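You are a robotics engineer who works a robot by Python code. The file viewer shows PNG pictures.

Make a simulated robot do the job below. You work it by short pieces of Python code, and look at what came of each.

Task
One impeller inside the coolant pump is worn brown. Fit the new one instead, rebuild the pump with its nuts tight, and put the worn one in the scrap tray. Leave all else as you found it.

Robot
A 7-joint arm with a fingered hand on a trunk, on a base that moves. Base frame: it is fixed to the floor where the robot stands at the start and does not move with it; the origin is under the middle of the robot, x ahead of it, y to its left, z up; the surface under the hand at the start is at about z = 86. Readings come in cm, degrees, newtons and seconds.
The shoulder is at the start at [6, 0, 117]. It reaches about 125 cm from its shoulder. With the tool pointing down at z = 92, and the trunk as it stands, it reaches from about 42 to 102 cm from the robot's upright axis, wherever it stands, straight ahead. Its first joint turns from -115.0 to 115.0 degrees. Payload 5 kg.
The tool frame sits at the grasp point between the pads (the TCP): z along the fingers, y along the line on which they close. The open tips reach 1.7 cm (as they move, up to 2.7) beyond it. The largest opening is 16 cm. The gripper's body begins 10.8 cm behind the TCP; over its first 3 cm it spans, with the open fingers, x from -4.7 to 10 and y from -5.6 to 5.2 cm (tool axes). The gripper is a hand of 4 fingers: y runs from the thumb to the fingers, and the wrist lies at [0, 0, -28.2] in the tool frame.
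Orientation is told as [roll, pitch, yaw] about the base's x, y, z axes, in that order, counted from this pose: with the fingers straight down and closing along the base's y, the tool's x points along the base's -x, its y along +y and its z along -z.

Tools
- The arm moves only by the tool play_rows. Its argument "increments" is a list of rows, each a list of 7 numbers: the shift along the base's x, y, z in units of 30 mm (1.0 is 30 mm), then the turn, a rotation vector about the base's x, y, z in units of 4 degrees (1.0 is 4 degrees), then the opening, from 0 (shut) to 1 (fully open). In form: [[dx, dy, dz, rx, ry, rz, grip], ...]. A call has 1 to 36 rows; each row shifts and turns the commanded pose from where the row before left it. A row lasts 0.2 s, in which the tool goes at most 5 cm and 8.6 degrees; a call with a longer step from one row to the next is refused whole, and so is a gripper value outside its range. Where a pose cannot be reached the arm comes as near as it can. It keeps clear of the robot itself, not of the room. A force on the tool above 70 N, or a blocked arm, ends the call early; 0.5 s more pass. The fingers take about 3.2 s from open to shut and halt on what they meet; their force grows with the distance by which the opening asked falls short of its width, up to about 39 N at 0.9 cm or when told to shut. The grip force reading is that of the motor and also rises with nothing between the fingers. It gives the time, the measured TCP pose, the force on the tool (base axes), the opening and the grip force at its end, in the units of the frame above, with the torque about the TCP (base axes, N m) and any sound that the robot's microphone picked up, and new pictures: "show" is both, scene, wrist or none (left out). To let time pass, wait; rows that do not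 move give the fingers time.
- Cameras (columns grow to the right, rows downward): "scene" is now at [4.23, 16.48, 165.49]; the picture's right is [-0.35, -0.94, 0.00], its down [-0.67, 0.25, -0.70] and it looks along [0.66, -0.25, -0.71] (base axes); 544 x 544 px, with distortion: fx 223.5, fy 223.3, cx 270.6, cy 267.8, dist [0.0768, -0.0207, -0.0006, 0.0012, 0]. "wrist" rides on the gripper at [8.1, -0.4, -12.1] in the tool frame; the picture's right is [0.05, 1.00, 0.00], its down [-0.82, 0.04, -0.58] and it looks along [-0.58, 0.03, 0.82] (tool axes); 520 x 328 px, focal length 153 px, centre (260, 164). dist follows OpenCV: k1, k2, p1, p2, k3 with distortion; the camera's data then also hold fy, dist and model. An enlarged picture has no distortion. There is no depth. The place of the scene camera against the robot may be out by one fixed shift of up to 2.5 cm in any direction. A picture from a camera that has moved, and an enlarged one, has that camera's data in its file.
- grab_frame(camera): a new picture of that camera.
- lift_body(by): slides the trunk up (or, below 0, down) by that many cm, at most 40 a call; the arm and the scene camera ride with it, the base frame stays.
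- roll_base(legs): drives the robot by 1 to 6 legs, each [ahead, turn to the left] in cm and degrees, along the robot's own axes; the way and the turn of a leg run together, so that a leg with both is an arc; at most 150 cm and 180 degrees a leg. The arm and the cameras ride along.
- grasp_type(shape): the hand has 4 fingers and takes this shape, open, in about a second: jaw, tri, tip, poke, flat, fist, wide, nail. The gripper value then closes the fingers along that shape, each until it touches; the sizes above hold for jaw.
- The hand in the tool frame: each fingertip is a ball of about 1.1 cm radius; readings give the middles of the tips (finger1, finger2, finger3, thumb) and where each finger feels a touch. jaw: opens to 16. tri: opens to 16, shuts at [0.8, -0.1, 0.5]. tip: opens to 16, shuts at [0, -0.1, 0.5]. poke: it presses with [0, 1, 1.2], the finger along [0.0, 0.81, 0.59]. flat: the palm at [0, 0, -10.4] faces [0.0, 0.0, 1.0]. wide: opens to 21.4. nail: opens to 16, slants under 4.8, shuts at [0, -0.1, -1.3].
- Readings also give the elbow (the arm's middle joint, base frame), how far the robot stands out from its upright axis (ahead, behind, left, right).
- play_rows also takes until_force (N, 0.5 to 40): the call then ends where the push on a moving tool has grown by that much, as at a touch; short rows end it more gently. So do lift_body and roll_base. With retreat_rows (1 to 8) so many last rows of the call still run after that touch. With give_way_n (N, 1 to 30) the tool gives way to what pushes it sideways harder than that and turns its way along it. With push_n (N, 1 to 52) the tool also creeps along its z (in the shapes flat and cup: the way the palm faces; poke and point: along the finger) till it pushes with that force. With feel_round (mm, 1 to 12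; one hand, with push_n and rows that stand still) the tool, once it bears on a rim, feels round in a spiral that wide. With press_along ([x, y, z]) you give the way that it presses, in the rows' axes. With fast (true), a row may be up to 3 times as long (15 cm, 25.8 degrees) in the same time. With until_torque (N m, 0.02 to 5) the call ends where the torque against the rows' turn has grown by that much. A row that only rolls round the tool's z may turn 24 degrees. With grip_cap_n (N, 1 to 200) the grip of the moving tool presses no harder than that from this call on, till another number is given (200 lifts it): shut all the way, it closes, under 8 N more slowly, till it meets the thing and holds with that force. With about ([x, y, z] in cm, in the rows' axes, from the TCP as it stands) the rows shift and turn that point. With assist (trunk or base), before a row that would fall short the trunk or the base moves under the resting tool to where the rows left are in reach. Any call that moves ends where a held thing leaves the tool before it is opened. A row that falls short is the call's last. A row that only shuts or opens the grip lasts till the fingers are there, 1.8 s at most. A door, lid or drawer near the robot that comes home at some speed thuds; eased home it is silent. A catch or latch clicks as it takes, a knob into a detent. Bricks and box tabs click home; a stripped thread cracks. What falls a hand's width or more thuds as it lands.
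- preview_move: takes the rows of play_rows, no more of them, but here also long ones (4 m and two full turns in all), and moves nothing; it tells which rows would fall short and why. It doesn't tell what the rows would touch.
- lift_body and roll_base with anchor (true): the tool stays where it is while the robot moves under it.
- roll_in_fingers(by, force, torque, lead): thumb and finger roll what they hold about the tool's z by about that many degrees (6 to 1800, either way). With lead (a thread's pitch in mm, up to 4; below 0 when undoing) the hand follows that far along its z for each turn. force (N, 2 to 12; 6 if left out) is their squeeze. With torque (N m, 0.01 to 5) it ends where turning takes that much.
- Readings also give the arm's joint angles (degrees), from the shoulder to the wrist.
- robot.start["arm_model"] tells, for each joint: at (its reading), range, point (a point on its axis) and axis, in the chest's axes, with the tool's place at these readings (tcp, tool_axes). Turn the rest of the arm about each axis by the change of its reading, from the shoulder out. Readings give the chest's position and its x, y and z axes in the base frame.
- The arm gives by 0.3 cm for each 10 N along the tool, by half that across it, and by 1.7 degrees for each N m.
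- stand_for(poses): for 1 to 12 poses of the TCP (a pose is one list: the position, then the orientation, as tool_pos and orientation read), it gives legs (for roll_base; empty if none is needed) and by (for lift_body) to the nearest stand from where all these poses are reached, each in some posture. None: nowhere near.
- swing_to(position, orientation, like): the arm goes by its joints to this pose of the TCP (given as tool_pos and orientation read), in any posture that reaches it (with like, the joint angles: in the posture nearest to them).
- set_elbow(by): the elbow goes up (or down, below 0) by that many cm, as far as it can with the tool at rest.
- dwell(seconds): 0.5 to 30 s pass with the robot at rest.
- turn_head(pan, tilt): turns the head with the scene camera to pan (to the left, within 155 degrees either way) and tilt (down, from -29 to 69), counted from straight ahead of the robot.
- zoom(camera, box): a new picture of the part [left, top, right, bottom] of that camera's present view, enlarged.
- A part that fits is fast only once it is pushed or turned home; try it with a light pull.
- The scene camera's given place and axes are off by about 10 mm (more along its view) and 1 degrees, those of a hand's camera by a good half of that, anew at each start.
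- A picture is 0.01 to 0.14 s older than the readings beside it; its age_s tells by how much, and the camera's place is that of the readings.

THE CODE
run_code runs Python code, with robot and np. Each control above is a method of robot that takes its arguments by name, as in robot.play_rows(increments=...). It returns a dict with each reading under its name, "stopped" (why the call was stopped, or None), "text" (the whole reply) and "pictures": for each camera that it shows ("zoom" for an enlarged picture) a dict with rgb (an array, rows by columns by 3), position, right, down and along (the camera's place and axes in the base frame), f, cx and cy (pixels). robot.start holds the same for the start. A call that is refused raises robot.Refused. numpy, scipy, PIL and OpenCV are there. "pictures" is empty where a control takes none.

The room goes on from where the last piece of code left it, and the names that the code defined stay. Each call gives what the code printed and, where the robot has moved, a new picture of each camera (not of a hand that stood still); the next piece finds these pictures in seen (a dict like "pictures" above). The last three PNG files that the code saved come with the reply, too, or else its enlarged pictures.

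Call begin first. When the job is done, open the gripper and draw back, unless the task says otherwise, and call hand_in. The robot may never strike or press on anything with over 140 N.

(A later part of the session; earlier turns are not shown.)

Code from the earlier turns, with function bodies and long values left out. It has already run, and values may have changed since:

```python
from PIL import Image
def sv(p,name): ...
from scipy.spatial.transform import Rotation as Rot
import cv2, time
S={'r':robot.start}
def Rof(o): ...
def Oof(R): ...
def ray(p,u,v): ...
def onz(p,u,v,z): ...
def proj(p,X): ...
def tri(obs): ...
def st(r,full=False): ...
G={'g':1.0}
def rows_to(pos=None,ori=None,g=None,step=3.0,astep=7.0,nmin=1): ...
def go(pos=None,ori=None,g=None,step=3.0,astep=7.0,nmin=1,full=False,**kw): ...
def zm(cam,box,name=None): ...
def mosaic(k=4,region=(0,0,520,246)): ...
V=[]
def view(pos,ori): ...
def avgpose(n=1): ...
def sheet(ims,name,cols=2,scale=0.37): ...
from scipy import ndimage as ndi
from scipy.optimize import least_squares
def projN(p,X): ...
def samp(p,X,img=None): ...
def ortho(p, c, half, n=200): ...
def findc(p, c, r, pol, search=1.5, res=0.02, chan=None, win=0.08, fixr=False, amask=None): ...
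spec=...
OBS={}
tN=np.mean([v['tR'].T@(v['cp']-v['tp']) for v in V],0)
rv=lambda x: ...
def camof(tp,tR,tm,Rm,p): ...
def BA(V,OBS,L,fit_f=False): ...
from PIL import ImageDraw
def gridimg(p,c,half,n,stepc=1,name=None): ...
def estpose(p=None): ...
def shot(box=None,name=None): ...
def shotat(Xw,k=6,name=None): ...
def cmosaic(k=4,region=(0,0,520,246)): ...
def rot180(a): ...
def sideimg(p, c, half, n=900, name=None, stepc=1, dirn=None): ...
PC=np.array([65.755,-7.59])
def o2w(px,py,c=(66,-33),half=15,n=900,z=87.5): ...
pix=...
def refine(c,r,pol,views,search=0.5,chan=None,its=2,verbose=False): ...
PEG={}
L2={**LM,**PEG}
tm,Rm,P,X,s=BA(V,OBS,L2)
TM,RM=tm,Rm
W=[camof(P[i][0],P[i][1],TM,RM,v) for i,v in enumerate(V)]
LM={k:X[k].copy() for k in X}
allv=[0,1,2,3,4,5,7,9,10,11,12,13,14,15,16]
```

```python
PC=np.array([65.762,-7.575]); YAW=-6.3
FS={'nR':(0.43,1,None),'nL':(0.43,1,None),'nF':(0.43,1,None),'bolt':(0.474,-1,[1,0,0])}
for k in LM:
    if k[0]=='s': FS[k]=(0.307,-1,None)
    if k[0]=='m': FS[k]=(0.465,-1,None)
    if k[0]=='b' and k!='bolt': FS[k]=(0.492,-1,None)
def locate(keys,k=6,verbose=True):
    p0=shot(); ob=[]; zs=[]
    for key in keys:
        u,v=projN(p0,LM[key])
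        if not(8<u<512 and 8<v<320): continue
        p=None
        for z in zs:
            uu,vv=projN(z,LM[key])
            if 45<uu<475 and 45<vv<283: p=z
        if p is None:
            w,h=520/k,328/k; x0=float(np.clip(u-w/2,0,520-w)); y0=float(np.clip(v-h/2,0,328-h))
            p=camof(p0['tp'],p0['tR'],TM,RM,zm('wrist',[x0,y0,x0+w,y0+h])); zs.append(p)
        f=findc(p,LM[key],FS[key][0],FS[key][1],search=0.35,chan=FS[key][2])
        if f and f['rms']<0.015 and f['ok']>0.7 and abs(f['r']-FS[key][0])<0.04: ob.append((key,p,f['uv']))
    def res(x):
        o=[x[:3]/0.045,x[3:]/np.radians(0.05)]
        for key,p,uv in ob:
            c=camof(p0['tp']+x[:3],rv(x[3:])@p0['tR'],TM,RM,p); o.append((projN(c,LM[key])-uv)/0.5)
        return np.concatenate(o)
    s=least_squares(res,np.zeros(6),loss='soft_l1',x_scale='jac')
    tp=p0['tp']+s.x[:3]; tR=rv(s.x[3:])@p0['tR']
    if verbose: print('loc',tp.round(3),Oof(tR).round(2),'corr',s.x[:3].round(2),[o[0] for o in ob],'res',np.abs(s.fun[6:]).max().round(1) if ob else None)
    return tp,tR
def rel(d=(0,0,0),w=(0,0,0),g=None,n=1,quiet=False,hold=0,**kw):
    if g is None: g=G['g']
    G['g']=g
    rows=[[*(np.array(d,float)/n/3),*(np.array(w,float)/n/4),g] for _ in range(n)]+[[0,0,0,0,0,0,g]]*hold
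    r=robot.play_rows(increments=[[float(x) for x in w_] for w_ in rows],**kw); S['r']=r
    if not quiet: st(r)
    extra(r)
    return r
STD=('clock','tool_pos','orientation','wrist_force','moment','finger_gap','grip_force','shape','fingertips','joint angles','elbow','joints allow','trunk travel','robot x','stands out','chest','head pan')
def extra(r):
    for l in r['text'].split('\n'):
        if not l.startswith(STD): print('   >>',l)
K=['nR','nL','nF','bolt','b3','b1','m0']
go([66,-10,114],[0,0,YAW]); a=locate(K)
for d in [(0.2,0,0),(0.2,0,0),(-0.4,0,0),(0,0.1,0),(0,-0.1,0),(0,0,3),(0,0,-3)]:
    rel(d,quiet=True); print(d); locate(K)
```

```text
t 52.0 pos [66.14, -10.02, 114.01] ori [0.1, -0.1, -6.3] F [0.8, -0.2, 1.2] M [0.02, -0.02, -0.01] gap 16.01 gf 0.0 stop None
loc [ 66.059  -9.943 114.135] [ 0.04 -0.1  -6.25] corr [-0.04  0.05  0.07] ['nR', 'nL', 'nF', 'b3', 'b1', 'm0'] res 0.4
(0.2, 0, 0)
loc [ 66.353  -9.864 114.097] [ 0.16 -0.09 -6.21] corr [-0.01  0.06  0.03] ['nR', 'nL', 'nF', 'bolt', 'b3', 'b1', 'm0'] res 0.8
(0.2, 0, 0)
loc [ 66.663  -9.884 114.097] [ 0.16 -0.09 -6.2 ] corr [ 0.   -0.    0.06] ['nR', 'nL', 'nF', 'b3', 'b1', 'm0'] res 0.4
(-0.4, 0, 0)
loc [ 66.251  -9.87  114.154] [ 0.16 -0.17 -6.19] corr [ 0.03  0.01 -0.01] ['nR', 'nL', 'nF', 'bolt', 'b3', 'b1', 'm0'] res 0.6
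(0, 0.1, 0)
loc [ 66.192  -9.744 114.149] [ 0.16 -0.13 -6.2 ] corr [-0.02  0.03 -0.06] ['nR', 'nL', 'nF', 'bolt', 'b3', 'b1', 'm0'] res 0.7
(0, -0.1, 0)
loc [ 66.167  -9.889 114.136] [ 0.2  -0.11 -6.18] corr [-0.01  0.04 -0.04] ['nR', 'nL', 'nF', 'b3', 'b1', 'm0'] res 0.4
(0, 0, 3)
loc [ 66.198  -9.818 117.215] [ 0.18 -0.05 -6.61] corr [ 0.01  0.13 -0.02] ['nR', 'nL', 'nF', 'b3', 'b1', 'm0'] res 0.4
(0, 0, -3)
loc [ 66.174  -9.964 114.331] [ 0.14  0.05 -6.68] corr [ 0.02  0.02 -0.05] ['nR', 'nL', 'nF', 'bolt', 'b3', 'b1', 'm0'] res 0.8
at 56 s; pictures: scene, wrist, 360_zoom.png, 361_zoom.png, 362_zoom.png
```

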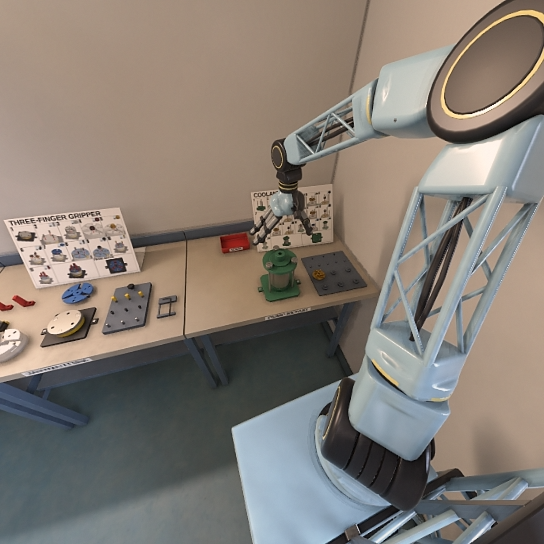

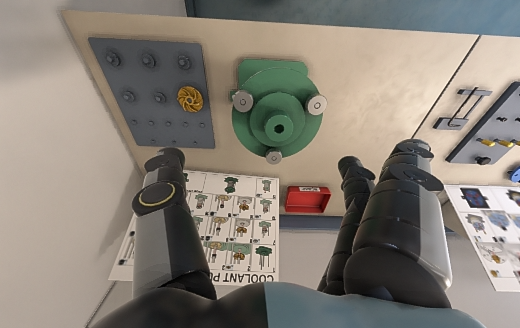

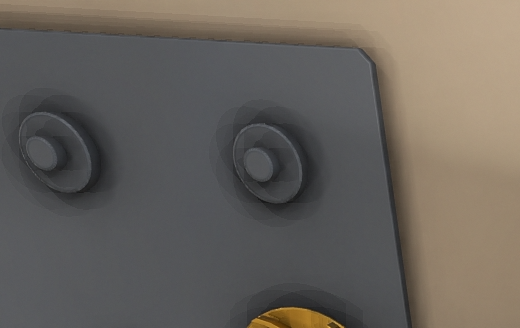

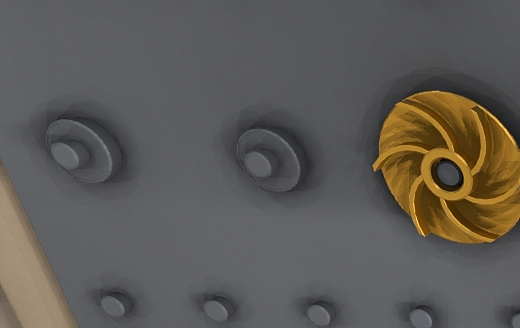

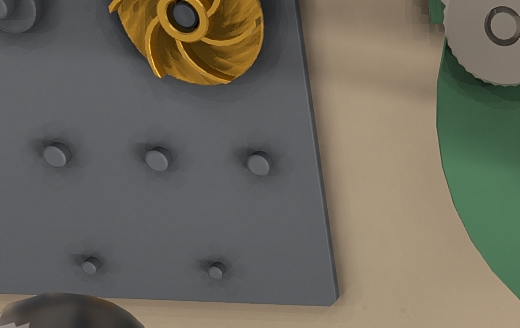

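```python
ims=[]
for g in [0.65,0.55,0.4,0.25,0.15,0.05]:
    r=rel(g=g,quiet=True,hold=2); print(g,r['finger_gap'],r['fingertips'])
    if g in(0.55,0.25): ims.append(shot([130,82,390,246])['rgb'])
G['g']=1
r=robot.grasp_type(shape='nail')
for g in [0.55,0.4,0.25,0.15,0.05]:
    r=rel(g=g,quiet=True,hold=2); print(g,r['finger_gap'],r['fingertips'])
    if g in(0.25,0.15): ims.append(shot([130,82,390,246])['rgb'])
r=st(robot.grasp_type(shape='tip')); G['g']=1
rel(g=0.3,hold=2)
sheet(ims,'a.png',2,1)
```

```text
>> mean force: [-0.06, 0.01, -0.18]
0.65 10.43 [[2.97, 12.36, -1.31], [-0.04, 6.24, 0.66], [-3.1, 12.29, -1.28], [-0.03, -6.55, 0.37]]
   >> mean force: [0.07, 0.1, 0.04]
0.55 8.8 [[2.95, 12.37, -1.43], [-0.01, 5.42, 0.59], [-2.99, 12.4, -1.45], [-0.04, -5.72, 0.49]]
   >> mean force: [0.03, 0.02, 0.04]
0.4 6.42 [[2.96, 12.39, -1.37], [0.0, 4.22, 0.56], [-2.96, 12.35, -1.42], [-0.06, -4.58, 0.41]]
   >> mean force: [0.06, -0.03, 0.12]
0.25 3.91 [[2.95, 12.21, -1.29], [0.0, 3.02, 0.63], [-2.96, 12.17, -1.22], [0.01, -3.33, 0.39]]
   >> mean force: [-0.28, -0.03, 0.08]
0.15 2.29 [[2.97, 12.39, -1.38], [-0.04, 2.21, 0.66], [-2.96, 12.4, -1.39], [-0.02, -2.34, 0.44]]
   >> mean force: [-0.04, 0.01, -0.07]
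0.05 0.75 [[2.97, 12.39, -1.38], [-0.02, 1.34, 0.58], [-2.96, 12.4, -1.39], [0.02, -1.62, 0.35]]
   >> mean force: [0.12, 0.09, -0.15]
0.55 8.8 [[3.0, 12.09, -1.19], [-0.01, 5.41, 0.61], [-3.03, 12.12, -1.18], [0.03, -5.78, 0.41]]
   >> mean force: [0.01, 0.2, 0.27]
0.4 6.35 [[2.95, 12.39, -1.42], [0.04, 3.87, -0.02], [-2.98, 12.26, -1.41], [-0.06, -4.31, -0.09]]
   >> mean force: [0.11, 0.03, -0.11]
0.25 3.9 [[2.96, 12.55, -1.59], [0.15, 2.99, -1.23], [-3.05, 12.31, -1.3], [-0.03, -3.32, -1.36]]
   >> mean force: [-0.07, -0.12, -0.08]
0.15 2.47 [[3.0, 12.34, -1.31], [-0.05, 2.27, -1.24], [-3.03, 12.53, -1.5], [-0.01, -2.44, -1.39]]
   >> mean force: [0.13, 0.04, -0.07]
0.05 0.77 [[2.97, 12.45, -1.52], [0.06, 1.39, -1.22], [-2.93, 12.48, -1.53], [0.01, -1.68, -1.46]]
t 77.0 pos [66.29, -9.96, 114.36] ori [0.2, 0.1, -6.6] F [1.0, -0.8, 0.4] M [-0.01, -0.01, 0.0] gap 16.01 gf 0.0 stop None
t 80.2 pos [66.29, -9.96, 114.36] ori [0.2, 0.1, -6.6] F [0.9, -0.4, 0.2] M [0.04, -0.01, 0.01] gap 4.82 gf 0.0 stop None
   >> mean force: [-0.13, 0.15, -0.12]
at 80 s; pictures: scene, wrist, a.png
```

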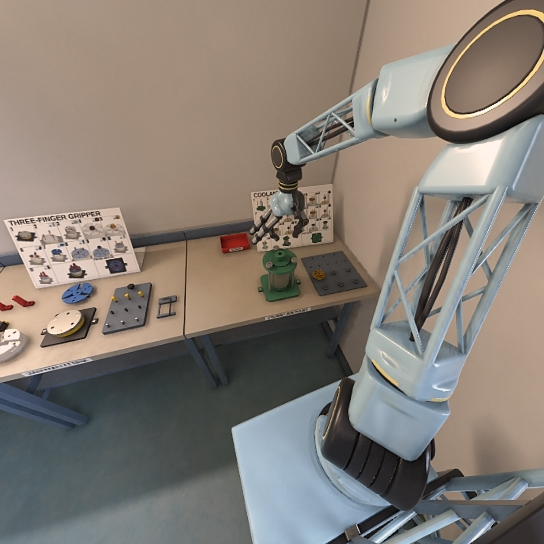

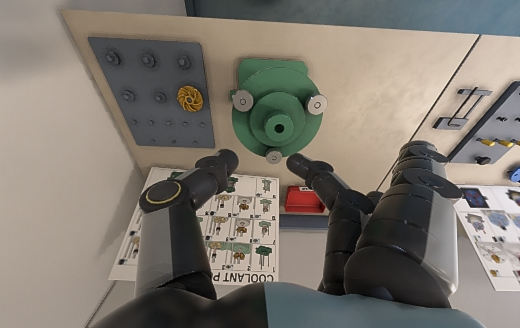

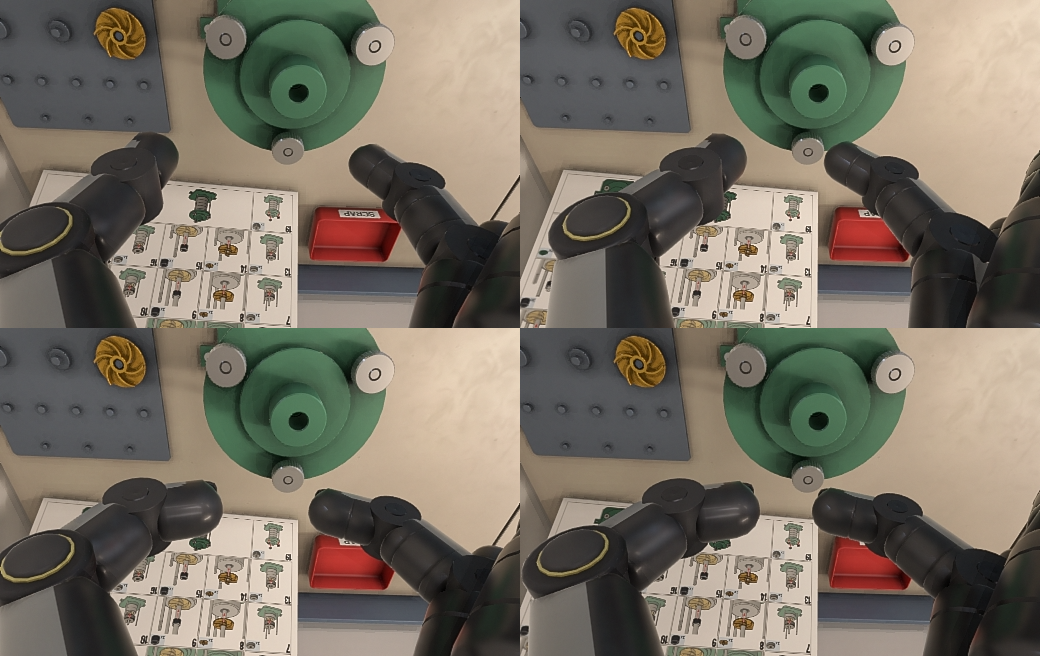

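```python
a=sideimg(W[16],LM['nR']-[0,0,1.5],4,600,None,0.5)
for nm,c,r,pol,ch in [('step',[*PC,103.3],4.3,0,None),('rim',[*PC,102.5],7.5,0,[1,-1,0])]:
    for rr in ([4.0,4.2,4.4,4.6] if nm=='step' else [7.4,7.6]):
        try:
            c2,r2,ids,e,ob=refine(c,rr,pol,[1,2,5,7,8,9,10,11],search=0.3,chan=ch); print(nm,c2.round(2),round(r2,3),ids,max(e))
        except Exception as ex: print(nm,rr,'x')
b=gridimg(W[8],[*PC,103.3],9,600)
sheet([a,b],'a.png',2,1)
# wall
print(tri([(W[12],*(np.array([243,17])/0.37)),(W[14],*(np.array([196,424-364])/0.37))]))
print(onz(W[7],120/0.37,6/0.37,86.05),onz(W[7],212/0.37,238/0.37,86.05))
```

```text
step 4.0 x
step [ 65.75  -7.56 103.62] 4.287 [1, 2, 5, 7, 8, 9, 10, 11] 0.03
step [ 65.67  -7.56 103.66] 4.336 [1, 2, 7, 8] 0.06
step 4.6 x
rim [ 66.06  -7.43 102.36] 7.37 [2, 8, 9] 0.19
rim 7.6 x
(array([ 51.63186533, -44.39760458,  86.4580973 ]), [0.03, 0.03])
[ 47.39881698 -46.89305351  86.05      ] [ 84.39168996 -52.61836793  86.05      ]
at 80 s; pictures: a.png
```

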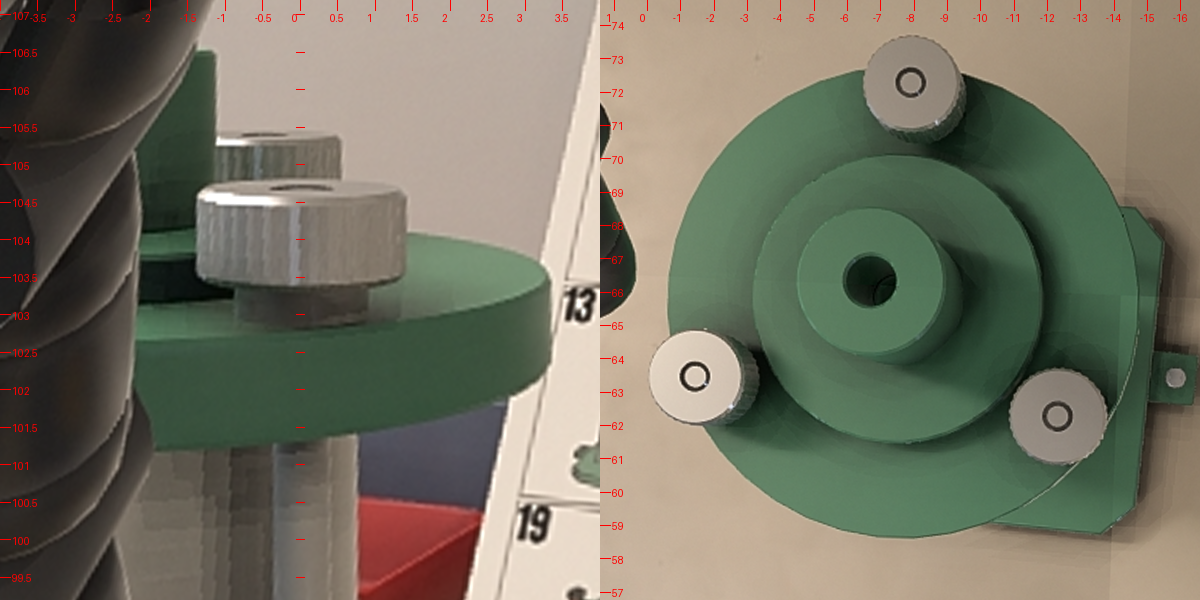

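```python
PIN=np.array([0,-0.14,0.5])
def tcp_for(X,yaw,off=PIN): return np.array(X,float)-Rof([0,0,yaw])@off
def mv(pos=None,ori=None,g=None,step=3.0,astep=7.0,cur=None,quiet=False,nmin=1,**kw):
    tp,tR=estpose() if cur is None else cur
    d=np.zeros(3) if pos is None else np.array(pos,float)-tp
    w=np.zeros(3) if ori is None else np.degrees(Rot.from_matrix(Rof(ori)@tR.T).as_rotvec())
    n=int(max(nmin,np.ceil(np.linalg.norm(d)/step),np.ceil(np.linalg.norm(w)/astep)))
    assert n<=36
    r=rel(d,w,g,n,quiet=quiet,**kw)
    if r['stopped'] or 'out of reach' in r['text']: print('!! STOP',r['stopped'])
    return r
def servo(pos,ori,keys=None,tol=0.06,its=4,**kw):
    for i in range(its):
        cur=locate(keys,verbose=False) if keys else estpose()
        e=np.array(pos)-cur[0]; a=np.degrees(Rot.from_matrix(Rof(ori)@cur[1].T).as_rotvec())
        if np.linalg.norm(e[:2])<tol and abs(e[2])<1.6*tol and np.linalg.norm(a[:2])<0.35 and abs(a[2])<0.7: break
        if i==its-1: break
        r=mv(pos,ori,cur=cur,quiet=True,step=1.0,**kw)
        if r['stopped']: break
    print('servo',i,'err',e.round(2),a.round(2),'F',S['r']['wrist_force'])
    return cur
def tiny(): Image.fromarray(np.zeros((8,8,3),np.uint8)).save('z.png')
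T=tcp_for([*LM['nF'][:2],104.25],YAW)
mv(T+[0,0,4],[0,0,YAW],g=0.28)
servo(T+[0,0,2.5],[0,0,YAW],['nF','nR','nL','m0','b1'])
mv(T,[0,0,YAW],step=0.6,until_force=4)
cur=servo(T,[0,0,YAW],['nF','nR','nL','m0','b1'])
p=shotat(LM['nF'],4,'a.png')
```

```text
t 81.3 pos [71.79, -7.91, 108.68] ori [0.2, 0.2, -6.2] F [-1.6, 0.2, -0.8] M [0.01, -0.01, -0.01] gap 4.5 gf 0.2 stop None
servo 3 err [0.01 0.04 0.04] [-0.13 -0.02  0.33] F [-1.0, 0.2, -0.2]
t 84.9 pos [71.64, -8.25, 104.75] ori [0.0, 0.1, -6.1] F [-0.5, -0.5, 1.6] M [-0.05, 0.01, 0.0] gap 4.51 gf 0.0 stop stopped in row 5: the force on the tool changed by as much as was asked; the commanded pose now lies on the row's line, as far along as the tool got
   >> touch: [-, -, -, [0.23, -4.06, 1.88]]
   >> stopped in row 5: the force on the tool changed by as much as was asked; the commanded pose now lies on the row's line, as far along as the tool got
!! STOP stopped in row 5: the force on the tool changed by as much as was asked; the commanded pose now lies on the row's line, as far along as the tool got
   >> touch: [-, [0.01, 3.19, 1.96], -, [0.29, -3.98, 1.86]]
   >> touch: [-, [0.36, 3.07, 1.76], -, -]
   >> touch: [-, [-0.04, 3.22, 1.91], -, [0.31, -3.88, 1.87]]
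servo 3 err [-0.1   0.04 -0.05] [-0.17 -0.22 -0.18] F [0.4, -0.9, 3.1]
at 86 s; pictures: scene, wrist, a.png
```

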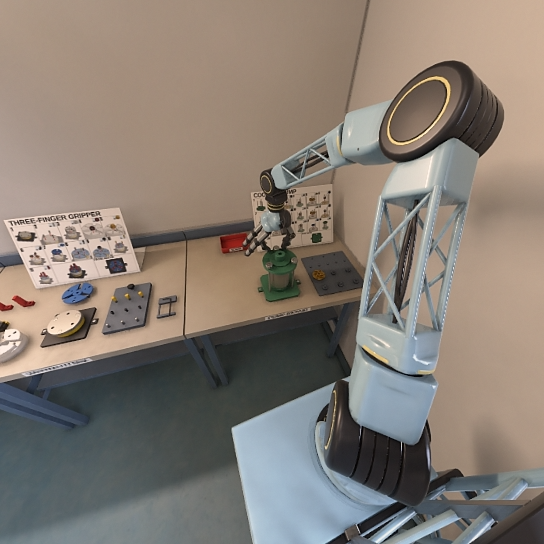

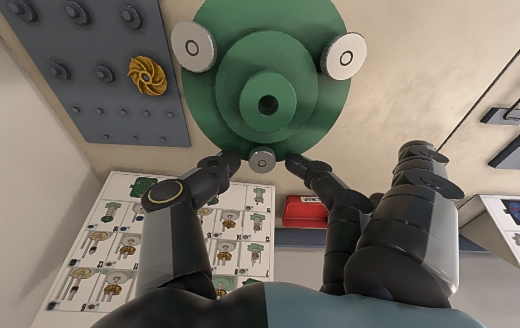

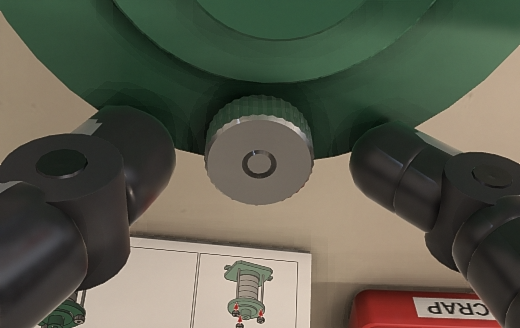

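```python
rel((-0.08,0,0.15))
r=rel(g=0.16,hold=2,grip_cap_n=8); print(r['fingertips'])
a=shotat(LM['nF'],6)
r=robot.roll_in_fingers(by=-180,force=10,lead=-1.25); st(r); extra(r); print(r['fingertips'])
b=shotat(LM['nF'],6)
sheet([a['rgb'],b['rgb']],'a.png',2,1)
```

```text
t 86.9 pos [71.69, -8.13, 104.75] ori [0.1, 0.2, -6.1] F [0.6, -0.5, 0.9] M [-0.04, 0.01, -0.01] gap 4.51 gf 0.3 stop None
   >> touch: [-, -, -, [0.23, -3.95, 1.85]]
t 88.1 pos [71.69, -8.14, 104.72] ori [0.1, 0.2, -6.1] F [0.2, -0.2, 0.7] M [-0.08, 0.01, 0.01] gap 2.71 gf 7.8 stop None
   >> mean force: [-0.09, -0.25, 0.86]
   >> touch: [-, [-0.02, 1.29, 0.5], -, [-0.01, -1.67, 0.7]]
[[3.02, 11.96, -0.95], [-0.04, 2.09, 0.52], [-2.94, 11.99, -1.01], [0.03, -2.56, 0.46]]
t 126.0 pos [71.65, -8.3, 105.23] ori [0.1, -1.8, -2.5] F [0.3, 0.0, -0.4] M [0.0, 0.02, -0.01] gap 3.48 gf 0.1 stop None
   >> mean force: [-0.29, 0.05, -0.1]
   >> fingers rolled: -180.0
   >> strokes: 5
[[2.99, 12.16, -1.28], [0.04, 2.95, 0.69], [-3.07, 12.56, -1.53], [0.07, -3.13, 0.46]]
at 126 s; pictures: scene, wrist, a.png
```

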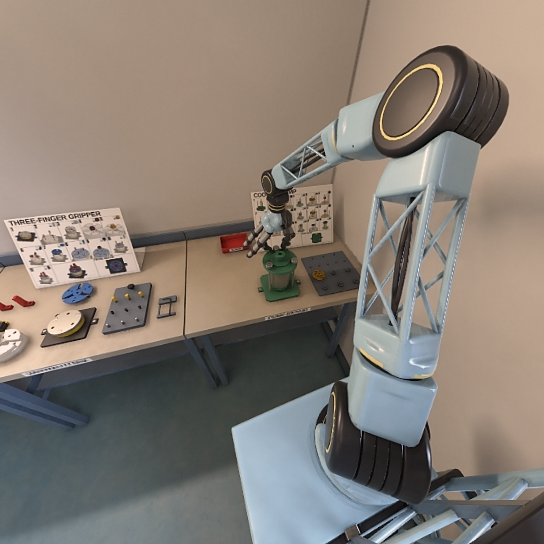

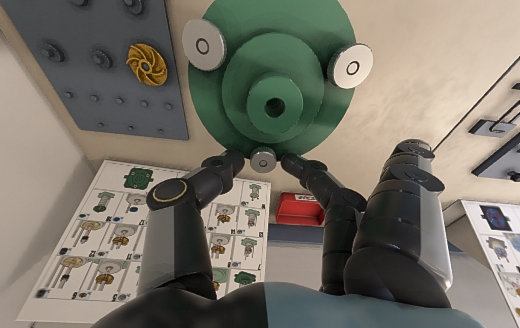

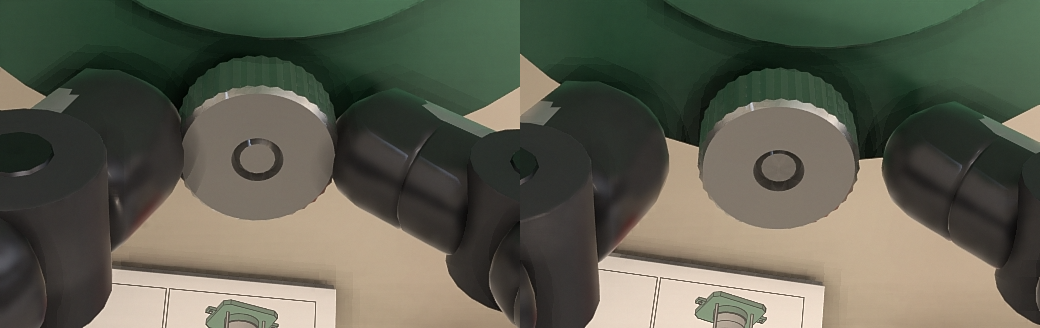

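```python
def axis_z(p,uv,xy):
    o,d=ray(p,*uv); t=(np.array(xy)-o[:2])@d[:2]/(d[:2]@d[:2]); X=o+t*d
    return X[2],np.linalg.norm(X[:2]-xy)
def lshot(Xw,keys,k=6,name=None,cur=None):
    if cur is None: cur=locate(keys,verbose=False)
    p=shotat(Xw,k,name); q=camof(cur[0],cur[1],TM,RM,p); q['tp'],q['tR']=cur; return q
def nutz(key,zg,keys):
    c=np.array([*LM[key][:2],zg]); p=lshot(c,keys)
    f=findc(p,c,0.43,1,search=0.6)
    z,e=axis_z(p,f['uv'],c[:2]); print(key,'top z',round(z,3),'side err',round(e,3),'r',round(f['r'],3),'tp',p['tp'].round(2)); return z,p
KF=['nR','nL','m0','b1','b3','s0','m2']
z,a=nutz('nF',104.75,KF)
G['g']=0.22
T=tcp_for([*LM['nF'][:2],z-0.42],YAW); servo(T,[0,0,YAW],KF)
r=robot.roll_in_fingers(by=-540,force=6,lead=-1.25); st(r); extra(r)
z,b=nutz('nF',104.95,KF)
sheet([a['rgb'],b['rgb']],'a.png',2,1)
```

```text
nF top z 104.749 side err 0.005 r 0.436 tp [ 71.63  -8.25 105.11]
servo 2 err [ 0.03 -0.02 -0.02] [-0.07  0.02  0.2 ] F [0.4, 0.3, -0.2]
t 172.9 pos [72.5, -10.44, 105.43] ori [0.8, -2.9, -50.1] F [1.2, -0.6, -0.7] M [0.04, 0.02, -0.02] gap 0.0 gf 5.6 stop the grip shut on nothing
   >> mean force: [1.95, -0.41, 0.1]
   >> fingers rolled: -144.0
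   >> strokes: 4
   >> stopped: the grip shut on nothing
nF top z 104.82 side err 0.002 r 0.431 tp [ 72.58 -10.43 105.41]
at 173 s; pictures: scene, wrist, a.png
```

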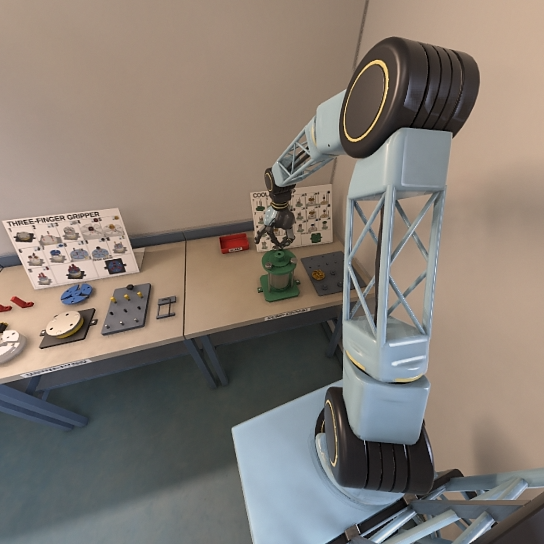

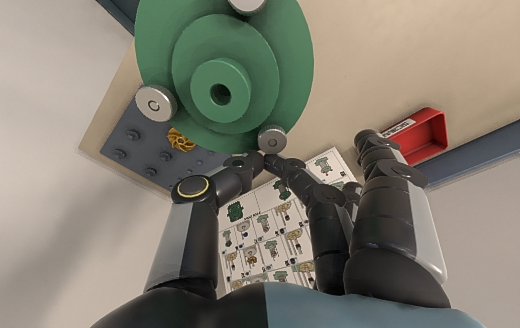

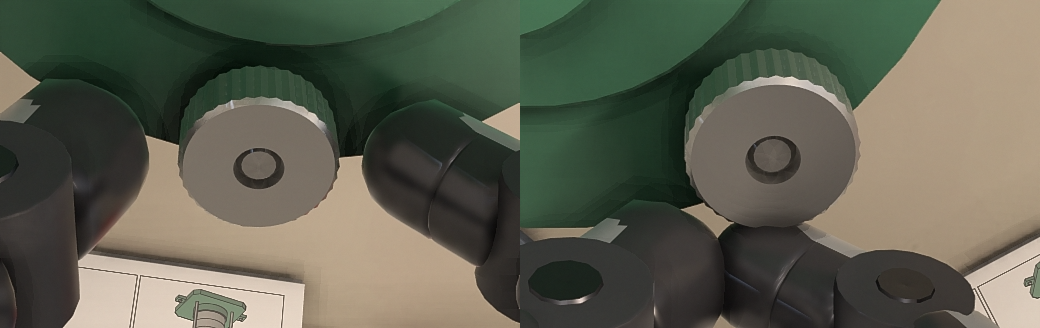

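```python
print(S['r']['text'])
G['g']=0.0
t=time.time()
rel((0.3,-0.4,0),n=1); rel((0,0,4),n=4); rel(g=0.24)
T=tcp_for([*LM['nF'][:2],104.82-0.42],YAW)
mv(T+[0,0,3],[0,0,YAW]); cur=locate(KF+['nF'][:0]); 
servo(T+[0,0,2.2],[0,0,YAW],KF)
mv(T,[0,0,YAW],step=0.6,until_force=4); servo(T,[0,0,YAW],KF)
print(time.time()-t,S['r']['clock'])
p=shotat(LM['nF'],6,'a.png')
```

```text
clock: 172.9
tool_pos: [72.5, -10.44, 105.43]
orientation: [0.8, -2.9, -50.1]
wrist_force: [1.2, -0.6, -0.7]
mean force: [1.95, -0.41, 0.1]
moment: [0.04, 0.02, -0.02]
finger_gap: 0.0
grip_force: 5.6
shape: tip
fingertips: [[3.02, 9.45, 0.38], [0.03, 0.76, 0.71], [-2.97, 10.41, 0.09], [0.02, -1.1, 0.37]]
joint angles: [23.4, 29.4, 20.2, 100.7, -14.7, 49.7, -36.8]
elbow: [32.33, -10.11, 158.73]
trunk travel left (down, up): [-52.5, 46.5]
robot x, y, heading: [-0.17, -0.11, -0.1]
stands out: [84.3, 31.0, 35.0, 35.0]
chest position: [0.03, 0.07, 117.05]
chest axes: [[1.0, -0.0037, -0.0002], [0.0037, 1.0, 0.0], [0.0002, 0.0, 1.0]]
head pan, tilt: [-20.6, 45.4]
fingers rolled: -144.0
strokes: 4
stopped: the grip shut on nothing
t 173.5 pos [72.83, -10.86, 105.48] ori [0.8, -2.9, -50.1] F [0.1, -0.2, -0.1] M [0.02, -0.02, 0.0] gap 0.0 gf 7.7 stop None
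t 174.7 pos [72.68, -10.83, 109.52] ori [0.9, -2.8, -49.9] F [-0.1, 0.1, 0.3] M [0.0, 0.03, -0.02] gap 0.0 gf 7.9 stop None
t 176.1 pos [72.7, -10.85, 109.49] ori [0.8, -3.0, -50.0] F [-0.1, 0.3, 0.7] M [0.0, -0.03, -0.02] gap 3.92 gf 0.1 stop None
   >> mean force: [-0.19, -0.09, 0.06]
t 177.9 pos [71.95, -8.04, 107.83] ori [0.2, 0.4, -6.1] F [0.2, -0.1, 0.5] M [0.0, -0.04, 0.0] gap 3.92 gf 0.2 stop None
loc [ 71.834  -8.071 107.826] [ 0.17  0.43 -6.09] corr [-0.07 -0.02  0.  ] ['nR', 'nL', 'm0', 'b1', 'b3', 's0', 'm2'] res 1.1
servo 3 err [ 0.02 -0.1  -0.04] [-0.04  0.04  0.41] F [0.7, 0.7, -0.1]
t 180.9 pos [71.78, -8.3, 104.78] ori [-0.4, 0.1, -6.3] F [0.2, -0.5, -0.4] M [0.0, 0.0, 0.04] gap 3.92 gf 0.1 stop None
servo 3 err [0.04 0.04 0.06] [0.01 0.06 0.22] F [0.5, -0.6, 0.1]
58.70457315444946 182.6
at 183 s; pictures: scene, wrist, a.png
```

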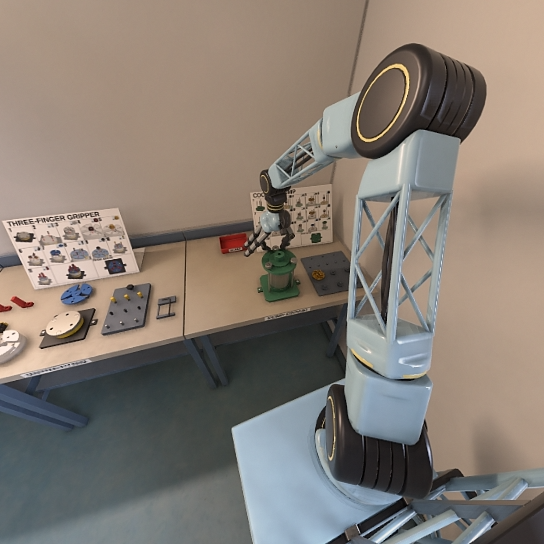

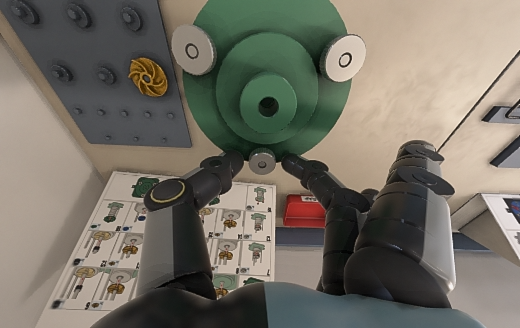

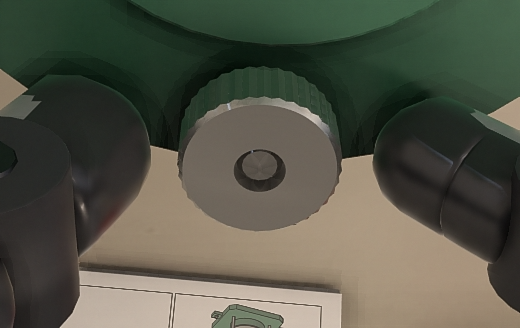

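```python
def rdpose(): r=S['r']; return np.array(r['tool_pos']),Rof(r['orientation'])
def pinrows(Xt,yaw,g,astep=16,nmin=1,cur=None,gain=1.0):
    # rows that bring the pinch centre to Xt and the tool upright at this yaw
    tp,tR=rdpose() if cur is None else cur
    d=(tcp_for(Xt,yaw)-tp)*gain; w=np.degrees(Rot.from_matrix(Rof([0,0,yaw])@tR.T).as_rotvec())
    n=int(max(nmin,np.ceil(abs(w[2])/astep)))
    return d,w,n
def play(rows,quiet=True,**kw):
    r=robot.play_rows(increments=[[float(x) for x in w] for w in rows],**kw); S['r']=r; G['g']=rows[-1][6]
    if not quiet: st(r); extra(r)
    return r
def row(d=(0,0,0),w=(0,0,0),g=None): return [*(np.array(d,float)/3),*(np.array(w,float)/4),G['g'] if g is None else g]
def turnrows(y0,y1,g,dz=0,astep=8):
    n=int(np.ceil(abs(y1-y0)/astep)); ys=np.linspace(y0,y1,n+1)
    return [row(tcp_for([0,0,dz/n],ys[i+1])-tcp_for([0,0,0],ys[i]),(0,0,ys[i+1]-ys[i]),g) for i in range(n)]
def center(Xt,yaw,g):
    d,w,n=pinrows(Xt,yaw,g,astep=8,cur=estpose())
    return play([row(d/n,w/n,g)]*n)
def touch(r): 
    return [l for l in r['text'].split('\n') if l.startswith('touch')]
GO,GC=0.225,0.10
def undo_stroke(key,y0,ztop,A=24,cap=10,pull=0.2):
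    Xt=[*LM[key][:2],ztop-0.42]
    center(Xt,y0-A,GO); r=center(Xt,y0-A,GO); f0=r['wrist_force']; t0=touch(r)
    r=play([row(g=GC),row(g=GC)],grip_cap_n=cap); f1=r['wrist_force']; gap=r['finger_gap']
    r=play(turnrows(y0-A,y0+A,GC,0.02),until_torque=0.6); f2=r['wrist_force']; m2=r['moment']; s2=r['stopped']; z2=r['tool_pos'][2]
    r=play([row((0,0,pull/2),g=GC)]*2+[row(g=GC)]*3); f3=r['mean force']
    print('F',f0,f1,f2,'M',m2,'gap',gap,r['finger_gap'],'pull',f3,'dz',round(r['tool_pos'][2]-z2,2),'yaw',r['orientation'][2],s2,t0)
    return r
t=time.time()
for i in range(2):
    r=undo_stroke('nF',YAW,104.85)
    play([row((0,0,-0.2),g=GC),row(g=GO)])
print(time.time()-t)
z,b=nutz('nF',104.9,KF); sv(b,'a.png')
```

```text
F [0.6, 0.5, -0.9] [-0.9, -1.8, 0.5] [-0.8, -1.2, 1.3] M [0.01, -0.01, -0.03] gap 2.39 2.38 pull [-0.62, -2.59, -1.43] dz 0.04 yaw 17.8 None []
F [-0.3, -0.5, -0.1] [-1.3, -0.3, -0.4] [-1.1, -1.3, 1.0] M [0.0, 0.01, 0.0] gap 2.36 2.32 pull [1.63, -1.06, -2.94] dz 0.07 yaw 17.8 None []
31.496711254119873
nF top z 104.8 side err 0.0 r 0.434 tp [ 71.65  -8.04 104.92]
at 199 s; pictures: scene, wrist, a.png
```

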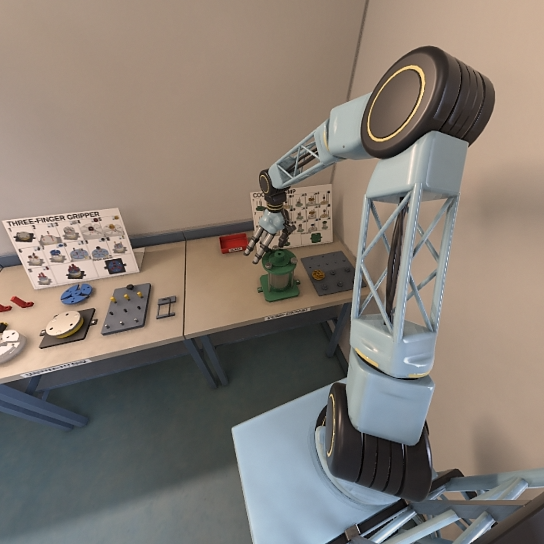

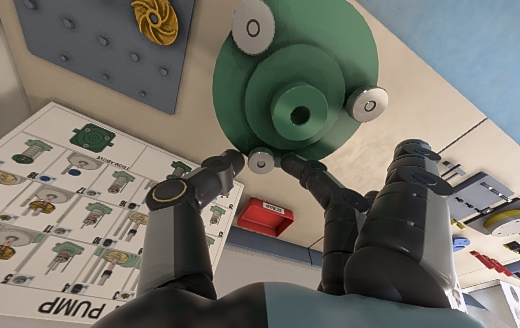

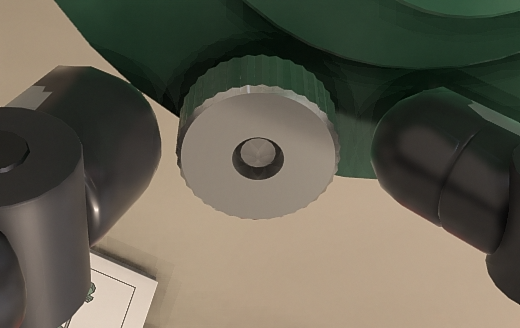

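```python
TURN={'nF':324+96}
def undo_stroke(key,y0,ztop,A=30,cap=10,pull=0.3,dz=0.025):
    Xt=[*LM[key][:2],ztop-0.42]
    center(Xt,y0-A,GO); r=center(Xt,y0-A,GO); f0=r['wrist_force']; t0=touch(r)
    r=play([row(g=GC)],grip_cap_n=cap); f1=r['wrist_force']; gap=r['finger_gap']
    r=play(turnrows(y0-A,y0+A,GC,dz),until_torque=0.6); f2=r['wrist_force']; m2=r['moment']; s2=r['stopped']; z2=r['tool_pos'][2]
    TURN[key]=TURN.get(key,0)+2*A
    r=play([row((0,0,pull/2),g=GC)]*2+[row(g=GC)]*3); f3=r['mean force']
    print(TURN[key],'F',f0,f2,'M',m2[2],'gap',gap,r['finger_gap'],'pull',f3[2],'dz',round(r['tool_pos'][2]-z2,2),s2 or '',t0 or '')
    if f3[2]>-1.5:
        r=play([row((0,0,0.15),g=GC)]*2+[row(g=GC)]*3); f3=r['mean force']; print('   more pull',f3); pull+=0.3
        if f3[2]>-1.5: return True
    play([row((0,0,-pull),g=GC),row(g=GO)])
    return False
t=time.time()
for i in range(9):
    if undo_stroke('nF',YAW,104.85+0.025*i): break
else:
    center([*LM['nF'][:2],104.65],YAW,GO)
print(time.time()-t)
z,b=nutz('nF',105.0,KF); sv(b,'a.png')
```

```text
480 F [-0.7, 0.0, -0.2] [-0.8, -1.0, 0.5] M -0.07 gap 2.47 2.36 pull -6.06 dz 0.04  
540 F [0.2, 0.3, 0.1] [0.9, -2.3, 0.1] M -0.26 gap 2.4 2.29 pull -3.97 dz -0.12  
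600 F [0.2, 0.2, 0.8] [-1.4, -2.7, 0.1] M -0.19 gap 2.52 2.35 pull -5.32 dz 0.16  
660 F [0.2, -0.7, 0.0] [-2.3, -1.9, 0.1] M -0.24 gap 2.52 2.39 pull -5.72 dz 0.12  
720 F [0.0, 0.5, 0.3] [2.5, -1.8, 0.0] M -0.01 gap 2.25 2.13 pull -4.26 dz 0.17  
780 F [0.0, -0.4, -0.3] [1.8, -1.1, 0.0] M -0.01 gap 2.48 2.45 pull -4.08 dz 0.13  
840 F [-0.4, 0.3, -0.4] [-2.1, -2.8, 1.0] M -0.03 gap 2.47 2.37 pull -4.06 dz 0.09  
900 F [0.2, 0.6, 0.0] [-1.8, -0.8, 0.0] M -0.36 gap 2.35 2.29 pull -5.63 dz 0.15  
960 F [-0.7, 0.1, -0.6] [2.6, -1.7, 0.5] M -0.39 gap 2.31 2.22 pull -5.9 dz 0.04  
126.24486494064331
nF top z 104.998 side err 0.007 r 0.437 tp [ 71.62  -8.13 105.23]
at 281 s; pictures: scene, wrist, a.png
```

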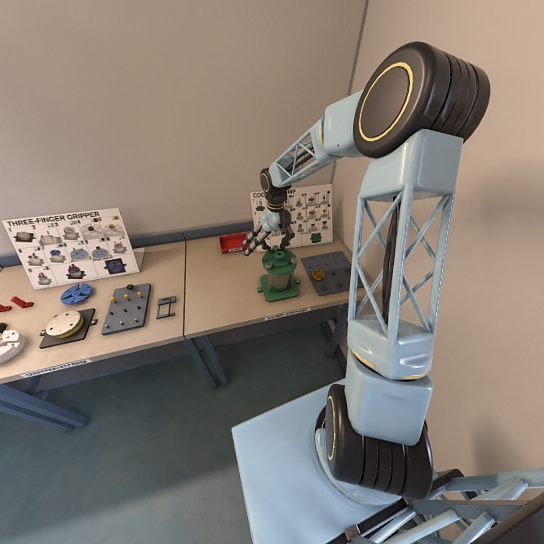

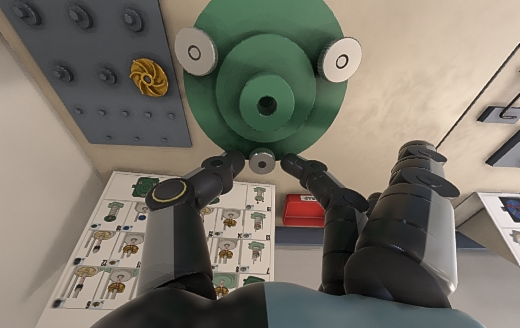

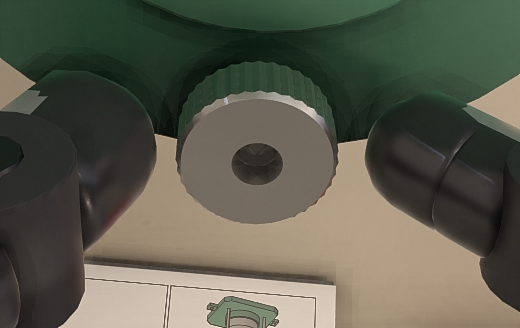

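```python
def undo_stroke(key,y0,ztop,A=30,cap=10,pull=0.3,B=None,vb=False):
    if B is None: B=A
    Xt=[*LM[key][:2],ztop-0.45]
    center(Xt,y0-A,GO); r=center(Xt,y0-A,GO); f0=r['wrist_force']; t0=touch(r)
    r=play([row(g=GC)],grip_cap_n=cap); f1=r['wrist_force']; gap=r['finger_gap']
    r=play(turnrows(y0-A,y0+B,GC,0.125*(A+B)/360),until_torque=0.6); f2=r['wrist_force']; m2=r['moment']; s2=r['stopped']; z2=r['tool_pos'][2]
    if vb: print('    ',touch(r),r['fingertips'])
    TURN[key]=TURN.get(key,0)+A+B
    r=play([row((0,0,pull/2),g=GC)]*2+[row(g=GC)]*3); f3=r['mean force']
    print(TURN[key],'F',f0,f2,'M',m2[2],'gap',gap,r['finger_gap'],'pull',f3[2],'dz',round(r['tool_pos'][2]-z2,2),s2 or '',t0 or '')
    if f3[2]>-1.5:
        r=play([row((0,0,0.15),g=GC)]*2+[row(g=GC)]*3); f3=r['mean force']; print('   more pull',f3); pull+=0.3
        if f3[2]>-1.5: return True
    play([row((0,0,-pull),g=GC),row(g=GO)])
    return False
def ztop(key): return 104.68+TURN.get(key,0)/360*0.12
free=False
for i in range(10):
    free=undo_stroke('nF',YAW,ztop('nF'),A=34,B=28,vb=i<4)
    if free: break
else:
    center([*LM['nF'][:2],ztop('nF')-0.42],YAW,GO)
z,b=nutz('nF',ztop('nF'),KF); sv(b,'a.png')
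```

```text
['touch: [-, [-0.08, 1.19, 0.62], -, [0.05, -1.53, 0.37]]'] [[2.98, 9.5, 0.54], [-0.06, 1.92, 0.67], [-2.96, 9.52, 0.53], [-0.04, -2.49, 0.36]]
1022 F [0.2, -0.5, -0.3] [1.4, -1.7, -0.2] M -0.02 gap 2.35 2.34 pull -4.6 dz 0.07  
     ['touch: [-, [-0.03, 1.33, 0.65], -, [0.04, -1.4, 0.38]]'] [[3.05, 9.36, 0.4], [-0.02, 2.12, 0.58], [-2.98, 9.28, 0.39], [0.06, -2.39, 0.44]]
1084 F [0.9, 0.4, 1.1] [0.3, -0.9, -0.3] M -0.01 gap 2.36 2.12 pull -5.73 dz 0.04  ['touch: [-, -, -, [0.87, -3.34, 1.34]]']
     ['touch: [-, [-0.01, 1.15, 0.56], -, [0.04, -1.44, 0.41]]'] [[2.98, 9.44, 0.38], [0.04, 1.99, 0.63], [-3.01, 10.36, 0.23], [-0.07, -2.54, 0.39]]
1146 F [1.8, -1.7, -0.6] [-1.5, -2.0, -0.3] M -0.03 gap 2.49 2.3 pull -4.32 dz 0.01  ['touch: [-, -, -, [0.65, -3.39, 1.88]]']
     ['touch: [-, [0.06, 1.18, 0.58], -, [-0.01, -1.47, 0.36]]'] [[2.92, 9.42, 0.52], [-0.01, 2.04, 0.58], [-2.99, 9.51, 0.41], [0.06, -2.47, 0.38]]
1208 F [1.2, -1.1, -0.2] [0.1, -3.9, 0.2] M -0.02 gap 2.37 2.26 pull -3.92 dz -0.02  ['touch: [-, -, -, [0.64, -3.38, 1.83]]']
1270 F [0.1, 0.1, 0.1] [-0.4, 0.0, -0.4] M -0.05 gap 2.56 2.42 pull -4.06 dz 0.22  ['touch: [-, -, -, [0.7, -3.38, 1.82]]']
1332 F [-0.2, -0.4, -0.3] [0.8, -1.1, -1.4] M 0.0 gap 2.27 2.28 pull -5.37 dz 0.24  ['touch: [-, -, -, [0.82, -3.43, 1.82]]']
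1394 F [0.7, -1.0, -0.1] [-1.2, 0.0, 0.8] M -0.03 gap 2.47 2.28 pull -3.74 dz 0.0  ['touch: [-, -, -, [0.8, -3.53, 1.97]]']
1456 F [0.7, 2.2, 0.0] [0.3, 0.9, 0.2] M -0.02 gap 2.44 2.48 pull -0.64 dz 0.11  
   more pull [0.12, 0.07, -0.61]
nF top z 105.658 side err 0.039 r 0.465 tp [ 71.63  -8.17 105.82]
at 352 s; pictures: scene, wrist, a.png
```

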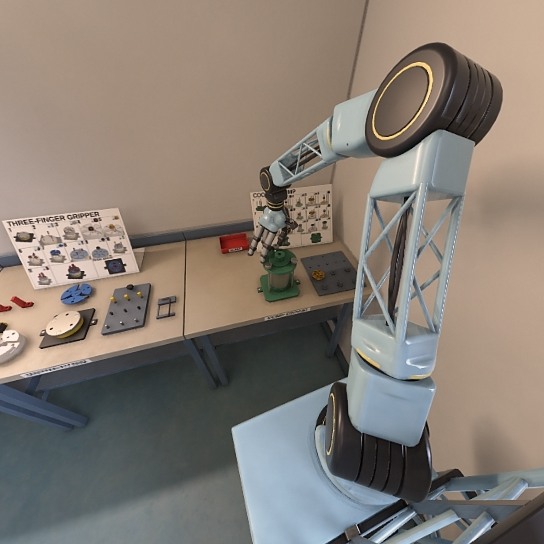

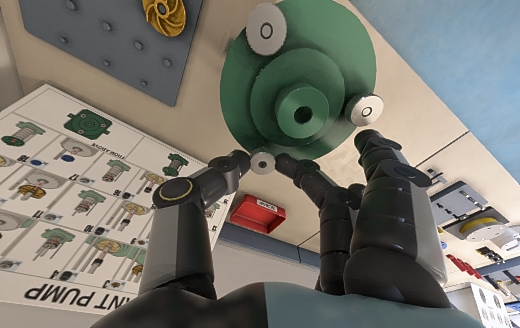

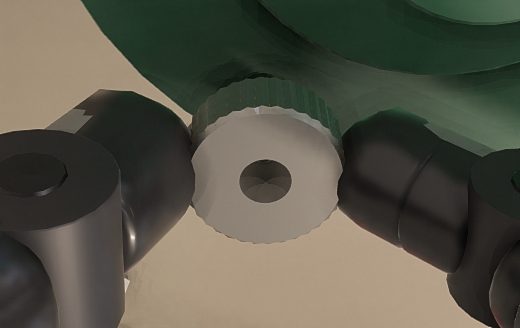

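```python
r=rel((0,0,3),n=6,until_force=4)
rel((0,0,3),n=2)
def circpts(c,R,r,h,th): return c+R@np.array([0,0,h])+r*(np.cos(th)[:,None]*R[:,0]+np.sin(th)[:,None]*R[:,1])
def fitpart(ps,c0,circles,sp=(0.3,0.3,0.3),st_=3.0,wins=(10,6,3,2),R0_=None,chan=None,draw=True,vb=True):
    # circles: (radius, height, polarity, (a0,a1) arc in degrees about the part's axis or None)
    if isinstance(ps,dict): ps=[ps]
    c0=np.array(c0,float); Rb=np.eye(3) if R0_ is None else R0_
    imgs=[ndi.gaussian_filter(p['rgb'].astype(np.float32),(0.8,0.8,0)) for p in ps]
    x=np.zeros(5)
    pose=lambda x:(c0+x[:3],rv([x[3],x[4],0])@Rb)
    for win in wins:
        c,R=pose(x); E=[]
        for p,im in zip(ps,imgs):
            for (r,h,pol,arc) in circles:
                arcs=[(0,360)] if arc is None else (arc if isinstance(arc,list) else [arc])
                th=np.radians(np.concatenate([np.arange(a0,a1,4.0) for a0,a1 in arcs]))
                uv=projN(p,circpts(c,R,r,h,th)); t=projN(p,circpts(c,R,r,h,th+0.01))-uv
                nrm=np.stack([t[:,1],-t[:,0]],1); nrm/=np.linalg.norm(nrm,axis=1)[:,None]
                out=projN(p,circpts(c,R,r+0.02,h,th))-uv; nrm*=np.sign((nrm*out).sum(1))[:,None]
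                ds=np.arange(-win,win+.01,0.25); Q=uv[:,None,:]+ds[None,:,None]*nrm[:,None,:]-0.5
                v=np.stack([ndi.map_coordinates(im[...,k],[Q[...,1],Q[...,0]],order=1,mode='nearest') for k in range(3)],-1)
                v=ndi.gaussian_filter1d(v,2,axis=1,mode='nearest'); d=np.gradient(v,axis=1)*4
                d=np.linalg.norm(d,axis=2)/1.73 if pol==0 else pol*(d.mean(2) if chan is None else d@np.array(chan,float))
                d2=d*np.exp(-(ds/win)**2*0.5)[None,:]
                k=d2.argmax(1); s=d[np.arange(len(k)),k]; H,Wd=im.shape[:2]
                ok=(k>0)&(k<len(ds)-1)&(s>1.5)&(uv[:,0]>3)&(uv[:,0]<Wd-3)&(uv[:,1]>3)&(uv[:,1]<H-3)
                E.append((p,r,h,th[ok],(uv+ds[k][:,None]*nrm)[ok],nrm[ok],len(th)))
        def res(x):
            c,R=pose(x)
            return np.concatenate([((projN(p,circpts(c,R,r,h,th))-e)*n).sum(1)/1.0 for p,r,h,th,e,n,_ in E])
        pri=lambda x:np.concatenate([x[:3]/np.array(sp),x[3:]/np.radians(st_)])
        def full(x):
            e=res(x); sc=max(0.6,win/4); e=np.sign(e)*np.sqrt(np.log1p((e/sc)**2))*sc
            return np.concatenate([e*0.6,pri(x)])
        x=least_squares(full,x,x_scale='jac').x
    c,R=pose(x); e=res(x)
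    out=dict(c=c,ax=R[:,2],R=R,med=np.median(np.abs(e)),n=[(len(E_[3]),E_[6]) for E_ in E])
    if vb: print('fit',c.round(3),'tilt',np.degrees(R[:2,2]).round(1),'med px',round(out['med'],2),out['n'])
    if draw:
        out['im']=[]
        for p in ps:
            im=p['rgb'].copy()
            for (r,h,pol,arc) in circles:
                for u,v in projN(p,circpts(c,R,r,h,np.radians(np.arange(0,360,8.)))):
                    if 0<=u<im.shape[1] and 0<=v<im.shape[0]: cv2.circle(im,(int(u),int(v)),0,(255,0,255),1)
            out['im'].append(im)
    return out
# nut model from a seated nut
for rr in (1.25,1.3,1.35,1.4):
    f=findc(W[8],LM['nL'],rr,0,search=0.1,win=0.04); print(rr,f['r'],f['rms'],f['ok'])
p=shot(); Xn=p['tp']+p['tR']@(PIN-[0,0,0.45]); p=shotat(Xn,6)
f=findc(p,Xn,0.43,1,search=0.5); print(f)
for rr in (1.25,1.3,1.35,1.4):
    f2=findc(p,f['X'],rr,0,search=0.1,win=0.04); print(rr,f2['r'],f2['rms'],f2['ok'])
a=ortho(p,f['X'],1.8,328); b=ortho(W[8],LM['nL'],1.8,328)
sheet([p['rgb'],a,b],'a.png',3,1)
```

```text
t 353.5 pos [71.7, -8.21, 108.78] ori [-0.2, -0.4, 22.0] F [0.4, -0.7, -0.8] M [0.03, 0.03, 0.02] gap 2.48 gf 10.1 stop None
   >> touch: [-, [0.05, 1.27, 0.46], -, [-0.01, -1.37, 0.35]]
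t 354.3 pos [71.59, -8.04, 111.92] ori [-0.2, -0.5, 22.0] F [0.8, -0.2, -0.9] M [-0.01, 0.01, 0.01] gap 2.48 gf 10.2 stop None
   >> touch: [-, [0.01, 1.25, 0.57], -, [0.05, -1.36, 0.36]]
1.25 1.3011843684426834 0.004454760766350745 1.0
1.3 1.3012007630421087 0.004570234440577962 1.0
1.35 1.3610543399013901 0.007968399465832476 0.7888888888888889
1.4 1.367063612151003 0.0082135557354448 0.4777777777777778
{'X': array([ 71.65546715,  -8.13071001, 111.83253133]), 'r': np.float64(0.4381793258424786), 'rms': np.float64(0.0015456354815513152), 'ok': np.float64(1.0), 'uv': array([264.5774588 , 164.03633839])}
1.25 1.2744556890263947 0.010629634729467199 0.6111111111111112
1.3 1.316113619742036 0.006427535919739711 0.7333333333333333
1.35 1.360282600458356 0.014996353021921038 0.5555555555555556
1.4 1.3863617546442526 0.010024217479292616 0.7333333333333333
at 354 s; pictures: scene, wrist, a.png
```

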